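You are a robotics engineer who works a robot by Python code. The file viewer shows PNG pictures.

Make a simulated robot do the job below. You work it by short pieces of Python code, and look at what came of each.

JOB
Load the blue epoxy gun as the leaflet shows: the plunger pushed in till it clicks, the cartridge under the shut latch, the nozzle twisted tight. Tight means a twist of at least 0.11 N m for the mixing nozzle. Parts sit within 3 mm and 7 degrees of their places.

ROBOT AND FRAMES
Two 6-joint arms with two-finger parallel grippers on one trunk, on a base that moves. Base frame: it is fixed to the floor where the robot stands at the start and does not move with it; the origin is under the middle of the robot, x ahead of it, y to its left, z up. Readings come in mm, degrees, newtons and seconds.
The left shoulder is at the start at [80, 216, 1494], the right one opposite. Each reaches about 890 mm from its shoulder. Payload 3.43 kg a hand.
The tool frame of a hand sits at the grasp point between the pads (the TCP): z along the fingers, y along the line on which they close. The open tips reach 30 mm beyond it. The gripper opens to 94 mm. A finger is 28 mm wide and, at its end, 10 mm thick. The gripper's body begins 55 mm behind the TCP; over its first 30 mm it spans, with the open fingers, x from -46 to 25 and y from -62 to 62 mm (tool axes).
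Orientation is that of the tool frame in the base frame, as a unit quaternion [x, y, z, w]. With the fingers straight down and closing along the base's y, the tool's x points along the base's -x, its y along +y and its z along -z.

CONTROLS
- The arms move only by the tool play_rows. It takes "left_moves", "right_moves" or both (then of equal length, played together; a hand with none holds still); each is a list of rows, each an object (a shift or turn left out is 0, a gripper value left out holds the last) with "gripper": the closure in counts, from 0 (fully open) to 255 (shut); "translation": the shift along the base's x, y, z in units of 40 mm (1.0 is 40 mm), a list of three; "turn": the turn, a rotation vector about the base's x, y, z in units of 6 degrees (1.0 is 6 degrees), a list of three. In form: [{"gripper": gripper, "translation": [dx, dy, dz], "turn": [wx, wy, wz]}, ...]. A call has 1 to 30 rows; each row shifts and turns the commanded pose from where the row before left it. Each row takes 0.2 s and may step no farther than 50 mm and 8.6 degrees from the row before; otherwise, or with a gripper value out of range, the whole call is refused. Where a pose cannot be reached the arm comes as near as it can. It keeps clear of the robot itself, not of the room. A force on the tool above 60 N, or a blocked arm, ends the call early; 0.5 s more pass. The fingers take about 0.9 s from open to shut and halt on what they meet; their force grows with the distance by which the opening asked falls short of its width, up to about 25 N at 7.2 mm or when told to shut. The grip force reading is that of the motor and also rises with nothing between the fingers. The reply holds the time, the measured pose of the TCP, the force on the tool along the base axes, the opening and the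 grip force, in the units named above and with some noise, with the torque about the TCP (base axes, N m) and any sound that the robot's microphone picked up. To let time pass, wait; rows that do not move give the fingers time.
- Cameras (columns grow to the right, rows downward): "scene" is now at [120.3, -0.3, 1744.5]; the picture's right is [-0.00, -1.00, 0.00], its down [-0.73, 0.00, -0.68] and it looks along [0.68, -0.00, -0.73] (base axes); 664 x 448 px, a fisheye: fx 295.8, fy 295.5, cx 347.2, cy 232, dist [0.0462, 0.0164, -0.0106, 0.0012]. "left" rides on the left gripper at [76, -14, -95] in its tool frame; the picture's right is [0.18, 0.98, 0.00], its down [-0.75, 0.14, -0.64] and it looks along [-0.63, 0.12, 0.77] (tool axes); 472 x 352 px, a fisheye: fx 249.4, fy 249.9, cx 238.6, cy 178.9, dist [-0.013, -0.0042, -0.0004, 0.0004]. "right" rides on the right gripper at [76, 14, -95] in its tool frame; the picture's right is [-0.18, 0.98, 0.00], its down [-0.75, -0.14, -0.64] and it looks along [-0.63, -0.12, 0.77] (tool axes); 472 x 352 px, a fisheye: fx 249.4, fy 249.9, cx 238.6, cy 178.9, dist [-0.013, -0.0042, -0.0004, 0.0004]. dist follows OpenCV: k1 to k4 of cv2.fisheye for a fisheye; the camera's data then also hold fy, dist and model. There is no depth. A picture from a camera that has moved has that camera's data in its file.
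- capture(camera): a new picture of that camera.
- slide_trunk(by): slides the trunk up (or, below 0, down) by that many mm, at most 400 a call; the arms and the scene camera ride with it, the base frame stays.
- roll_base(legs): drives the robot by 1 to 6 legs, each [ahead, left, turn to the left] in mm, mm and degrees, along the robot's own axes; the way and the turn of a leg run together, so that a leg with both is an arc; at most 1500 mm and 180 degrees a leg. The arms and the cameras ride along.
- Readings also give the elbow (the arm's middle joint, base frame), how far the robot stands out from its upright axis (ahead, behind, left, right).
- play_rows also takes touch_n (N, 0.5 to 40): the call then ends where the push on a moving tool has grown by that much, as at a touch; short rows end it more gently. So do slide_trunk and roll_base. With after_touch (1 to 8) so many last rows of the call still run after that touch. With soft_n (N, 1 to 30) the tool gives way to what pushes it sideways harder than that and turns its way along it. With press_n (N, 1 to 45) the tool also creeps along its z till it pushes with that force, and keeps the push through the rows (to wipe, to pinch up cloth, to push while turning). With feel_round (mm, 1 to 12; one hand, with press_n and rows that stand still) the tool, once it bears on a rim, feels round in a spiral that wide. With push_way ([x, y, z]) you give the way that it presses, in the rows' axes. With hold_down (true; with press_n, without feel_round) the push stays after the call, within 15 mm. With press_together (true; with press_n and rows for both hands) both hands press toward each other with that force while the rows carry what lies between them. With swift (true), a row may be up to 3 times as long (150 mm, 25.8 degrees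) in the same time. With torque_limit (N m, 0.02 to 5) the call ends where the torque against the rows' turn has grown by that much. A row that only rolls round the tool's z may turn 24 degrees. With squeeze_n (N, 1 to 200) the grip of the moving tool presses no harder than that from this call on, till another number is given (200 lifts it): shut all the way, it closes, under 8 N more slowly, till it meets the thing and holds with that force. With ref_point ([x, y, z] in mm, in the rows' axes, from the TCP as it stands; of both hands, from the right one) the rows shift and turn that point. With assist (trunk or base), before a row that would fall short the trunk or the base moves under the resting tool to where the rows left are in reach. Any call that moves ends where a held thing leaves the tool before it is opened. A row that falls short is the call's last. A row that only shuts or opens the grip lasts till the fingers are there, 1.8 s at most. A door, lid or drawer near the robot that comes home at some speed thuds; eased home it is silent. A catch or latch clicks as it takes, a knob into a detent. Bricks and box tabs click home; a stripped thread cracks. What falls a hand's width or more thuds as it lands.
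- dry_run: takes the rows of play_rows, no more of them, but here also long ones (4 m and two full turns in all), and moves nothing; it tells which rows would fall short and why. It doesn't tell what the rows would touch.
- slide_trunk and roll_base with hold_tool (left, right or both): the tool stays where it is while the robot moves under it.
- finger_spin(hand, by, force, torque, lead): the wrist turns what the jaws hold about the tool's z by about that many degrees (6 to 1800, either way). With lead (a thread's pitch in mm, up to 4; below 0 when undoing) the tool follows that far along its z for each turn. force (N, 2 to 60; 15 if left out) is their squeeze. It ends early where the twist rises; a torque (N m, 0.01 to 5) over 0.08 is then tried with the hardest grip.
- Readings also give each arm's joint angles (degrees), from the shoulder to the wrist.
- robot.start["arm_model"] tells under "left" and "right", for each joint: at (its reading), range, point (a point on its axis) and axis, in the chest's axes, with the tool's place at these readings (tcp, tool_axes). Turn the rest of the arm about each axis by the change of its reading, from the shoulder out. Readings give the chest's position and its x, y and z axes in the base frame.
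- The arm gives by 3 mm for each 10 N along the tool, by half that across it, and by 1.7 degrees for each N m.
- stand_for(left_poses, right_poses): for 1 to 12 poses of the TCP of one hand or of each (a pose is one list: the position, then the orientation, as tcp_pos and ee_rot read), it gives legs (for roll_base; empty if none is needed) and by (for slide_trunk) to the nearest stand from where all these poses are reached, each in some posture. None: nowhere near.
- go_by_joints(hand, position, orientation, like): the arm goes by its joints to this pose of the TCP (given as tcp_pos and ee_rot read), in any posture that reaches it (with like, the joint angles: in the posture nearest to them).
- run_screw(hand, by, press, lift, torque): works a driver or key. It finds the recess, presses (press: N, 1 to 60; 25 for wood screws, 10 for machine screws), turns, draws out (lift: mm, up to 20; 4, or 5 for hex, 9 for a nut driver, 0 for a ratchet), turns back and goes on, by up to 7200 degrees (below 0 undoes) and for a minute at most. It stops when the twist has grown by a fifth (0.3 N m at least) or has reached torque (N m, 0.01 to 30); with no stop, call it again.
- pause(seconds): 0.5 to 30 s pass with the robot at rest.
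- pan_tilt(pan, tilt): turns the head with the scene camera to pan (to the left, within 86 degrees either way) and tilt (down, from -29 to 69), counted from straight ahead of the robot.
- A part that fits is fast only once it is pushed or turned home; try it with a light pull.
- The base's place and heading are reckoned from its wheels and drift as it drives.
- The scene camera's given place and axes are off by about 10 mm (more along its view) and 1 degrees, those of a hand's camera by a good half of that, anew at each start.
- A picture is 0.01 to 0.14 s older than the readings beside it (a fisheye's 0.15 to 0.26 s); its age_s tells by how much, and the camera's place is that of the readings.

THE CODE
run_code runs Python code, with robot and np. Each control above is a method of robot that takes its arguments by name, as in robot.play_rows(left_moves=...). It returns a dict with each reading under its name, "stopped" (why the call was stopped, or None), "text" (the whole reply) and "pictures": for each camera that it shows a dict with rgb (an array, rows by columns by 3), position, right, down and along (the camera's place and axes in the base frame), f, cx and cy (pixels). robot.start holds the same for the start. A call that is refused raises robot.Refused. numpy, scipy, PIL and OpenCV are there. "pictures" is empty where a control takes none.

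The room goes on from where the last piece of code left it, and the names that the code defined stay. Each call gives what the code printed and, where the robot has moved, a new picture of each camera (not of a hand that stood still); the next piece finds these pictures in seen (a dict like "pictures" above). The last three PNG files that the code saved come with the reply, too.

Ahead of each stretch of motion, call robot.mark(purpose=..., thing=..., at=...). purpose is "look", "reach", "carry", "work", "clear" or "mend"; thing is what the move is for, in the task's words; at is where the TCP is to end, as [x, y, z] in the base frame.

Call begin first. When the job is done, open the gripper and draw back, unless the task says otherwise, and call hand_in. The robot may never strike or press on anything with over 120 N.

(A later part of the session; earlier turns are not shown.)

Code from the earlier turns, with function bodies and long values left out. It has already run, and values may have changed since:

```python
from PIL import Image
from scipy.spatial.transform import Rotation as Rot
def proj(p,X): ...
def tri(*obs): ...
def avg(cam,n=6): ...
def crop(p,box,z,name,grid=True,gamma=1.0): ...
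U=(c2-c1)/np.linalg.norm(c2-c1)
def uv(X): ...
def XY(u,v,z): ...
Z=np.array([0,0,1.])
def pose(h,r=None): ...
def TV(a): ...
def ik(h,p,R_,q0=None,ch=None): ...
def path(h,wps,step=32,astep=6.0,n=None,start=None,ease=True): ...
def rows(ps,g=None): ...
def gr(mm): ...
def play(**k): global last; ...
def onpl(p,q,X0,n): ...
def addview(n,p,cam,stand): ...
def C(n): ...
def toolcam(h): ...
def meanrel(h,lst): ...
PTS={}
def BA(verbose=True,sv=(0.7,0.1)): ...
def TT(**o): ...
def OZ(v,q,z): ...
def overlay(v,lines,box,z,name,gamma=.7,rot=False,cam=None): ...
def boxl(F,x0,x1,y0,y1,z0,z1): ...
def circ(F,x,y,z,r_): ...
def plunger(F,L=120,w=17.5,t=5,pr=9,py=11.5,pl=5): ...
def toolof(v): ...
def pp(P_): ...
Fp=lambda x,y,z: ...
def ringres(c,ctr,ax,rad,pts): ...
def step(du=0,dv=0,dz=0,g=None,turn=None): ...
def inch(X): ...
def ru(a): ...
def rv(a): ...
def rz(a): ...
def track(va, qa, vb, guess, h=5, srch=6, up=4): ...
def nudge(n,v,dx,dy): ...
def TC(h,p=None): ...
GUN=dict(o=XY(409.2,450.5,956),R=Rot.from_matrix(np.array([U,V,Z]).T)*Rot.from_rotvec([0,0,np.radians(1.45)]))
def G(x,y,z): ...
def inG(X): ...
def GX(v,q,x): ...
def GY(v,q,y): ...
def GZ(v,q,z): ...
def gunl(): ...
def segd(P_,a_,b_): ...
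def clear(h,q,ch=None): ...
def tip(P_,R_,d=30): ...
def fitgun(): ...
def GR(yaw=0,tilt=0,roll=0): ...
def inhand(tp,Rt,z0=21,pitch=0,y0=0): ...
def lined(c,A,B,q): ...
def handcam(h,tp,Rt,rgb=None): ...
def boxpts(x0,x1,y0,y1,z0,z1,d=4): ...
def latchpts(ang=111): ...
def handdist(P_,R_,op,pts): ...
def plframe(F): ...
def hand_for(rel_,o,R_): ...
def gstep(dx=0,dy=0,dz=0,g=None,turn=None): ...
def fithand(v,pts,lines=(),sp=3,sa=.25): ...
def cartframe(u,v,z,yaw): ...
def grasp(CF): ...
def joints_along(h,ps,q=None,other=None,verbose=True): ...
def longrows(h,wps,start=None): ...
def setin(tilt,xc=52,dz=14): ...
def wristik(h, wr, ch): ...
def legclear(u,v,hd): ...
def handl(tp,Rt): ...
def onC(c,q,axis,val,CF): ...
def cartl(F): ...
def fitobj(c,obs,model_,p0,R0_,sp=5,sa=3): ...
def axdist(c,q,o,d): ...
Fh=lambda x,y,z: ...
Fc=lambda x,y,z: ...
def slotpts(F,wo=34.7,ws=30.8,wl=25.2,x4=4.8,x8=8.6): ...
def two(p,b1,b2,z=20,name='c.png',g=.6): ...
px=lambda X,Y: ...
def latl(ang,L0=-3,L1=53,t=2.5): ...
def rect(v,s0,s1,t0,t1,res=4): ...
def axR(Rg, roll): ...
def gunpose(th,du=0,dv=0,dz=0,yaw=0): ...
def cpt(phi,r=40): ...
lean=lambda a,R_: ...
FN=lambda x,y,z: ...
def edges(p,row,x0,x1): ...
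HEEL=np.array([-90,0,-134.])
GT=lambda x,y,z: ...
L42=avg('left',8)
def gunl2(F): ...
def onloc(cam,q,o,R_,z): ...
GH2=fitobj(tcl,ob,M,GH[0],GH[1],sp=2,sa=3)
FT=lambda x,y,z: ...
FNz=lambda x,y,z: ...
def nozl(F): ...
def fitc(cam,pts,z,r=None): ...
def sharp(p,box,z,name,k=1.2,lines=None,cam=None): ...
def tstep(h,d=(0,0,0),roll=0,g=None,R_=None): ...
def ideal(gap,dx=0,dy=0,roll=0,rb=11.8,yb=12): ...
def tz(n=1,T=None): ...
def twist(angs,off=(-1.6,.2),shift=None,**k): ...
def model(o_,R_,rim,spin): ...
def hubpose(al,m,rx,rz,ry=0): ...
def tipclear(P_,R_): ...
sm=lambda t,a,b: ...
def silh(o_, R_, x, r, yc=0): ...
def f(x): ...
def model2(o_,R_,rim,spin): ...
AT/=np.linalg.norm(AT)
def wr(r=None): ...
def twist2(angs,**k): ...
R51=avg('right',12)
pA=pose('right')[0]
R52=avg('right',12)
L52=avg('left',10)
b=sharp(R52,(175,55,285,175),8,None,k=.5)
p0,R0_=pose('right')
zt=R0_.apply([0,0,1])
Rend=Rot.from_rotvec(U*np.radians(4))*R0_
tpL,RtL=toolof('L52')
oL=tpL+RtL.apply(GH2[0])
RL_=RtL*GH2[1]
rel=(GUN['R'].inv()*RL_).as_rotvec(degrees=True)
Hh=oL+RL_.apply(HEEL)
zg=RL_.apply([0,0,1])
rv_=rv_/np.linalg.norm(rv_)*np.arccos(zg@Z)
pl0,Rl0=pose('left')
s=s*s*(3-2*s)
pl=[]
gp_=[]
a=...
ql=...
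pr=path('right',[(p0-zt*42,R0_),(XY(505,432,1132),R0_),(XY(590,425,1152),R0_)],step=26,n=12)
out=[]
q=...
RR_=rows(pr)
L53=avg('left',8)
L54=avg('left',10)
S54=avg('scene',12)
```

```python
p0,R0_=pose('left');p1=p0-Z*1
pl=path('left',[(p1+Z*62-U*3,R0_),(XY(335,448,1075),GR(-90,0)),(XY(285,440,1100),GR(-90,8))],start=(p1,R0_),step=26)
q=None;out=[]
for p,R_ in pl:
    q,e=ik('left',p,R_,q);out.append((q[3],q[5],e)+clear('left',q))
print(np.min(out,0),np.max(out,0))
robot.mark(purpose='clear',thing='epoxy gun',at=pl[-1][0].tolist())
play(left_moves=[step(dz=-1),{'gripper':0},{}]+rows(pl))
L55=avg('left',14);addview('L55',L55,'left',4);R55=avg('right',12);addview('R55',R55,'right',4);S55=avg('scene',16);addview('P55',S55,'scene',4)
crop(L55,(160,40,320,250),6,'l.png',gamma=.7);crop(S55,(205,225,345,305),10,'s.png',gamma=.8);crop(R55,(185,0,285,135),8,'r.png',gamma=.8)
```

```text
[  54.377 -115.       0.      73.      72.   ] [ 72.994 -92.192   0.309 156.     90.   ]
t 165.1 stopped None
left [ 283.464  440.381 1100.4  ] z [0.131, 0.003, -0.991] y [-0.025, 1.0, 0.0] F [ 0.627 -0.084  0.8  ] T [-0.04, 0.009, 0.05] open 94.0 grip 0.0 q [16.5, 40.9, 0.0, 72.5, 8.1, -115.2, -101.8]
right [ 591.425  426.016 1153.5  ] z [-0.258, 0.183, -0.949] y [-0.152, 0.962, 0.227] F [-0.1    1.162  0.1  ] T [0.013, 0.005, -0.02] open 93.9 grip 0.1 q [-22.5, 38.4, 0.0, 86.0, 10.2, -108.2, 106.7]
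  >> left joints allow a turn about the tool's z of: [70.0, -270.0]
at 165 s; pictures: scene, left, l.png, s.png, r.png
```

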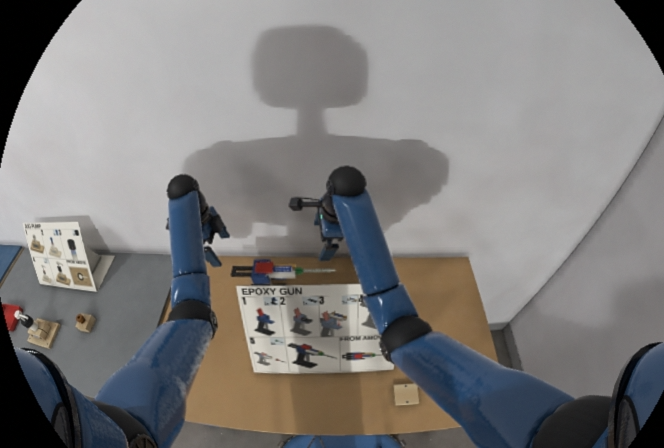

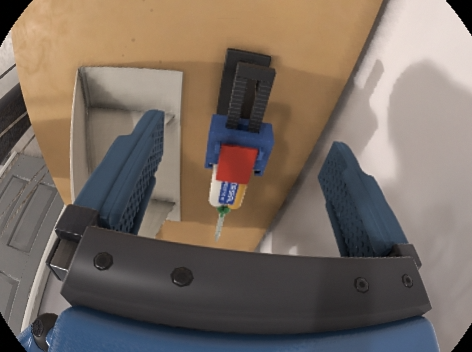

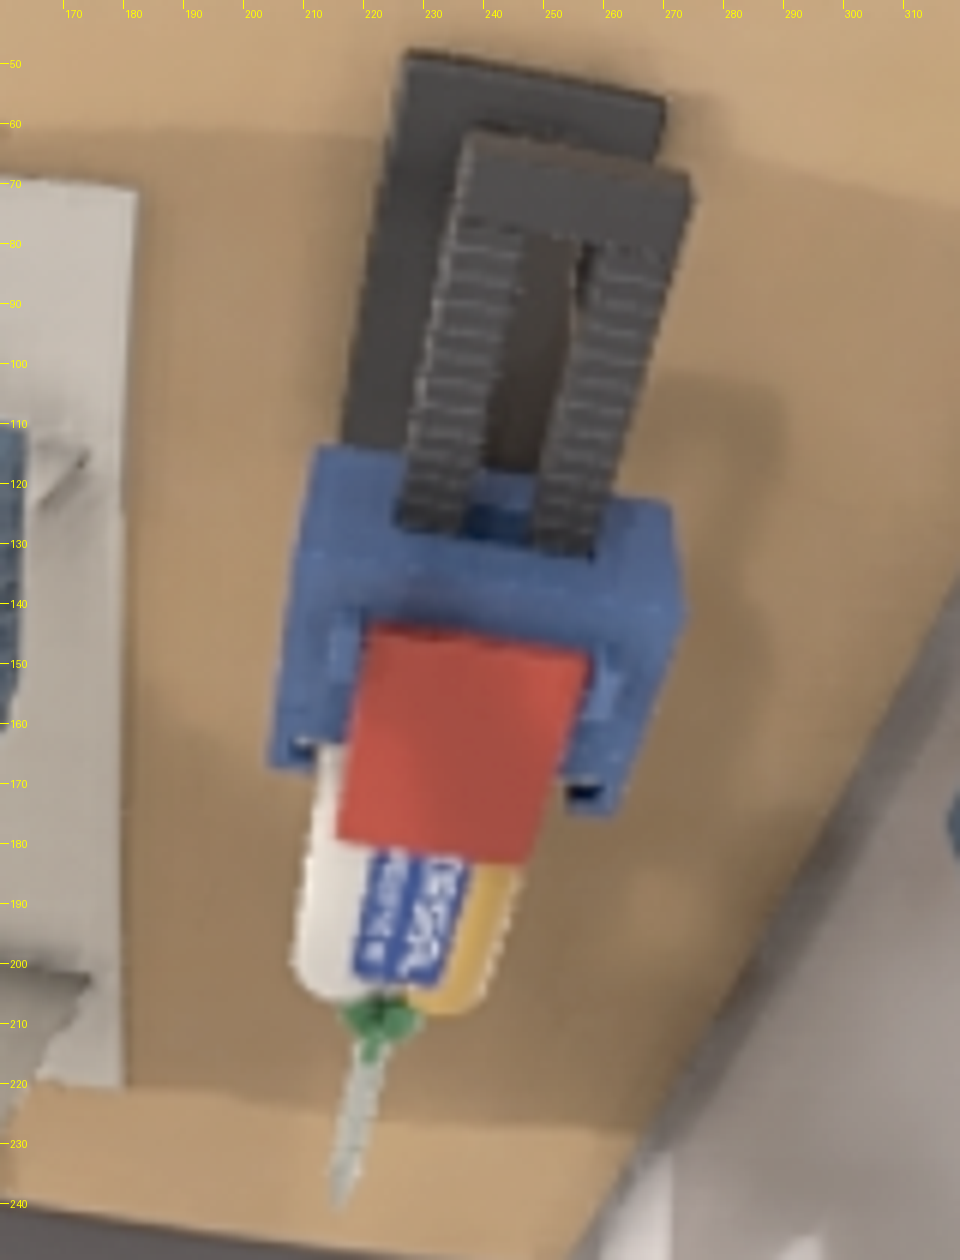

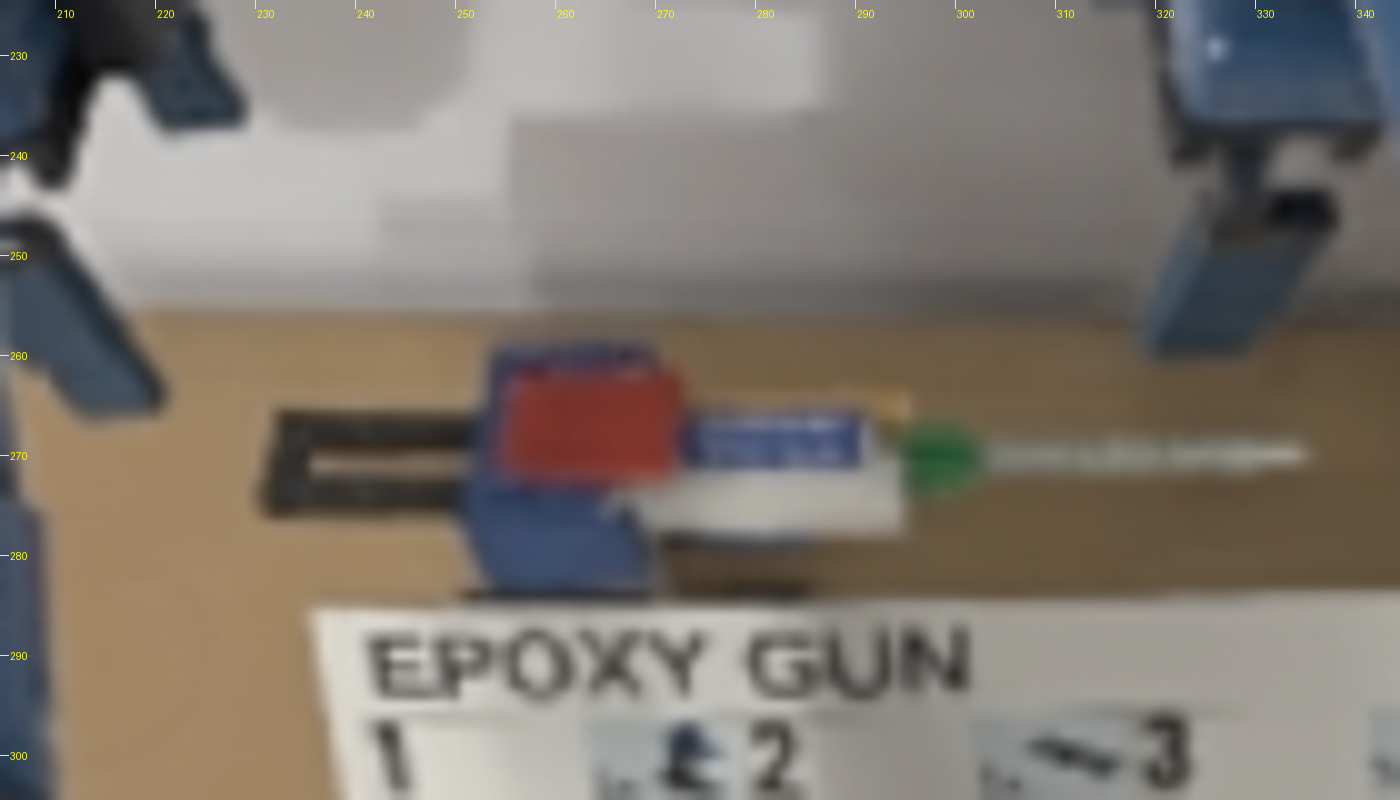

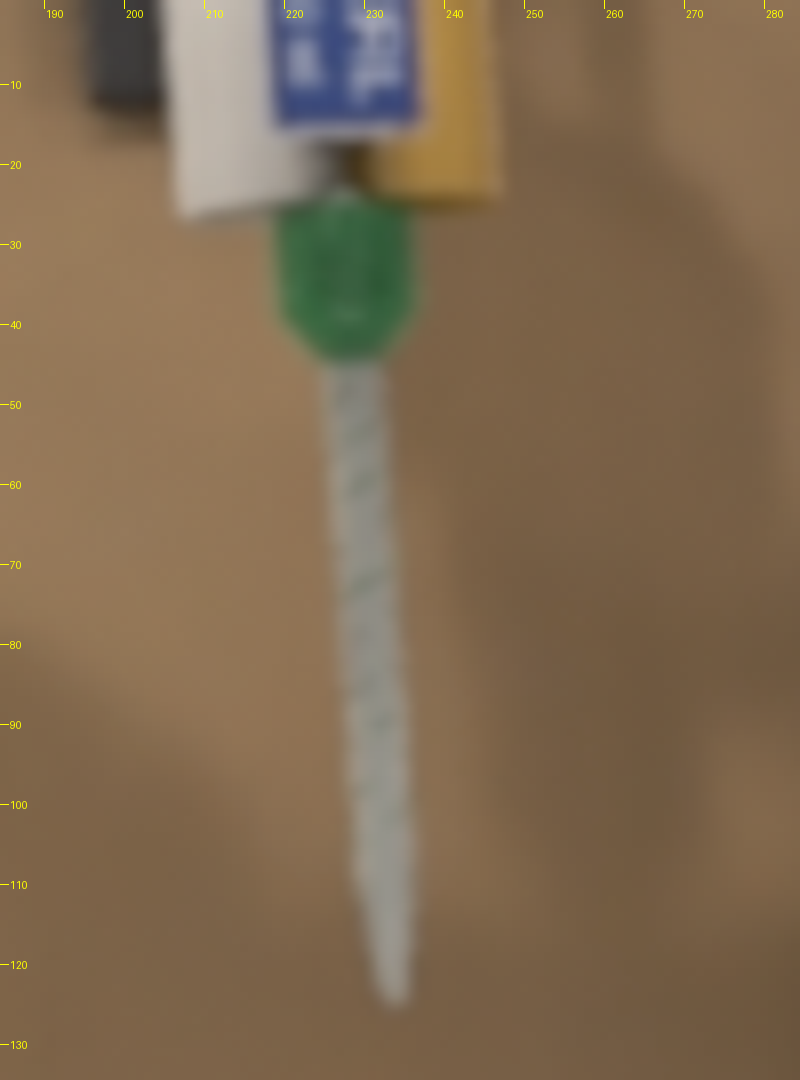

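```python
c=C('L55');px=lambda X,Y:(160+X/6-.5,40+Y/6-.5)
Mg={0:(-45.3,-34.7,-18),1:(-45.3,34.7,-18),2:(-45.3,34.7,18),3:(8.6,-34.7,18),4:(8.6,34.7,18),5:(-89,-32.7,-134),6:(-89,32.7,-134)}
ob={0:px(314,445),1:px(670,503),2:px(688,612),3:px(266,767),4:px(614,817),5:px(405,46),6:px(668,97)}
oF,RF=fitobj(c,ob,{k:np.array(v) for k,v in Mg.items()},GUN['o']-U*7,GUN['R'],sp=5,sa=1)
print('gun moved',TV(oF-GUN['o']),(GUN['R'].inv()*RF).as_rotvec(degrees=True))
loc=lambda X:RF.inv().apply(X-oF).round(1)
print('plunger end',onloc(c,px(466,150),oF,RF,4.5),onloc(c,px(694,193),oF,RF,4.5))
print('latch tip',onloc(c,px(337,838),oF,RF,25),onloc(c,px(524,866),oF,RF,25))
print('label end',onloc(c,px(352,978),oF,RF,12.2),onloc(c,px(437,987),oF,RF,12.2))
tipX=tri((c,px(338,1207)),(C('R55'),(233.6,125.3)),(C('P55'),(335.3,269.8)))[0];print('nozzle tip',loc(tipX))
cs=C('P55');print({n_:proj(cs,PTS[n_]).round(1).tolist() for n_ in('tl','tr','bl')})
FF=lambda x,y,z:oF+RF.apply([x,y,z])
overlay('L55',gunl2(FF)[:len(boxl(FF,0,1,0,1,0,1))]+boxl(FF,-35,19,-20,20,24.9,25)+[circ(FF,90.9,y,0,11.8) for y in(-12,12)]+[[FF(115,0,0),FF(217,0,0)],[FF(-118,-18,4.5),FF(-118,18,4.5)]],(185,45,295,250),6,'o.png')
Image.fromarray(np.hstack([rect('R3',.62,1,0,.45,4),rect('P30',.62,1,0,.45,4)])).save('c.png')
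```

```text
fit [-1.79, 0.67, -1.22, 0.12, 0.1, 0.5] res [ 0.56  -0.788  0.098 -0.563 -0.404  0.483  0.342  0.361 -0.348  0.378
 -0.273  0.188 -0.029 -0.037]
gun moved [-8.804  0.628 -1.224] [0.122 0.099 0.502]
plunger end [-117.735  -18.205    4.5  ] [-118.005   17.677    4.5  ]
latch tip [ 17.94  -19.255  25.   ] [18.371 18.687 25.   ]
label end [80.047 -9.86  12.2  ] [79.117 10.326 12.2  ]
nozzle tip [218.2  -0.1  -0.8]
{'tl': [235.4, 284.3], 'tr': [400.9, 281.1], 'bl': [253.5, 371.1]}
at 165 s; pictures: o.png, c.png
```

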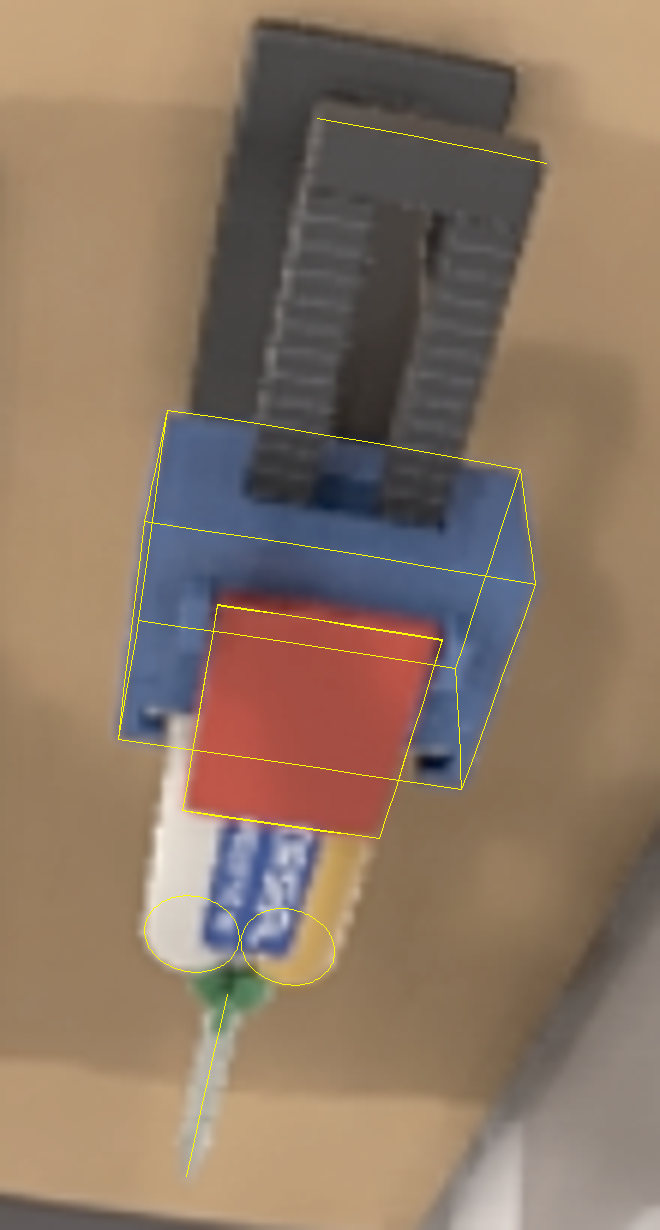

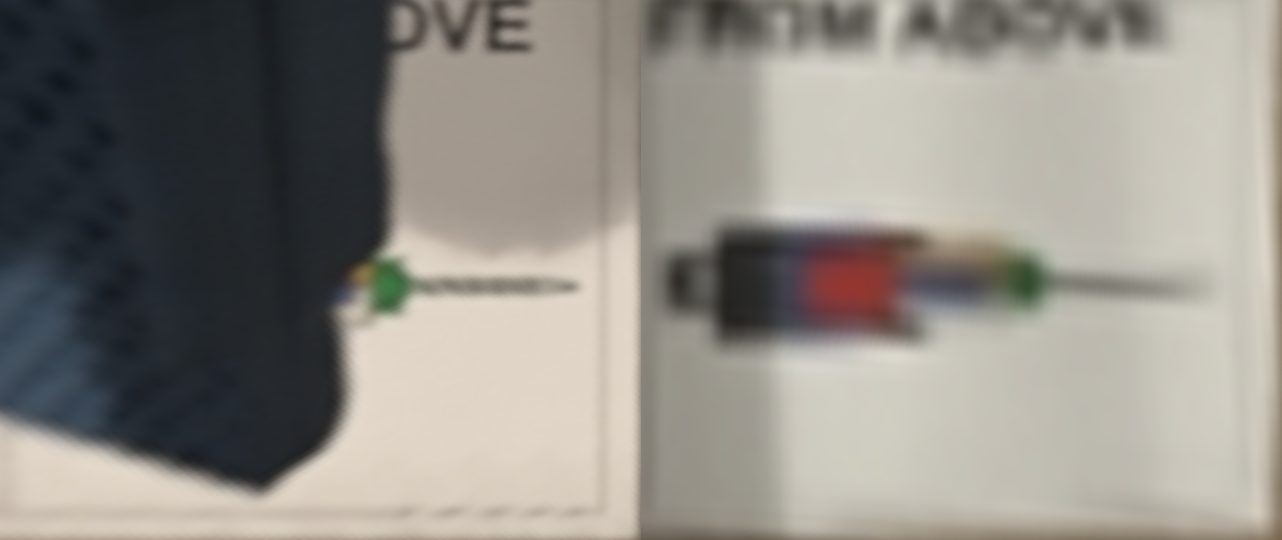

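Request:
hand_in()

```text
Handed in.
```

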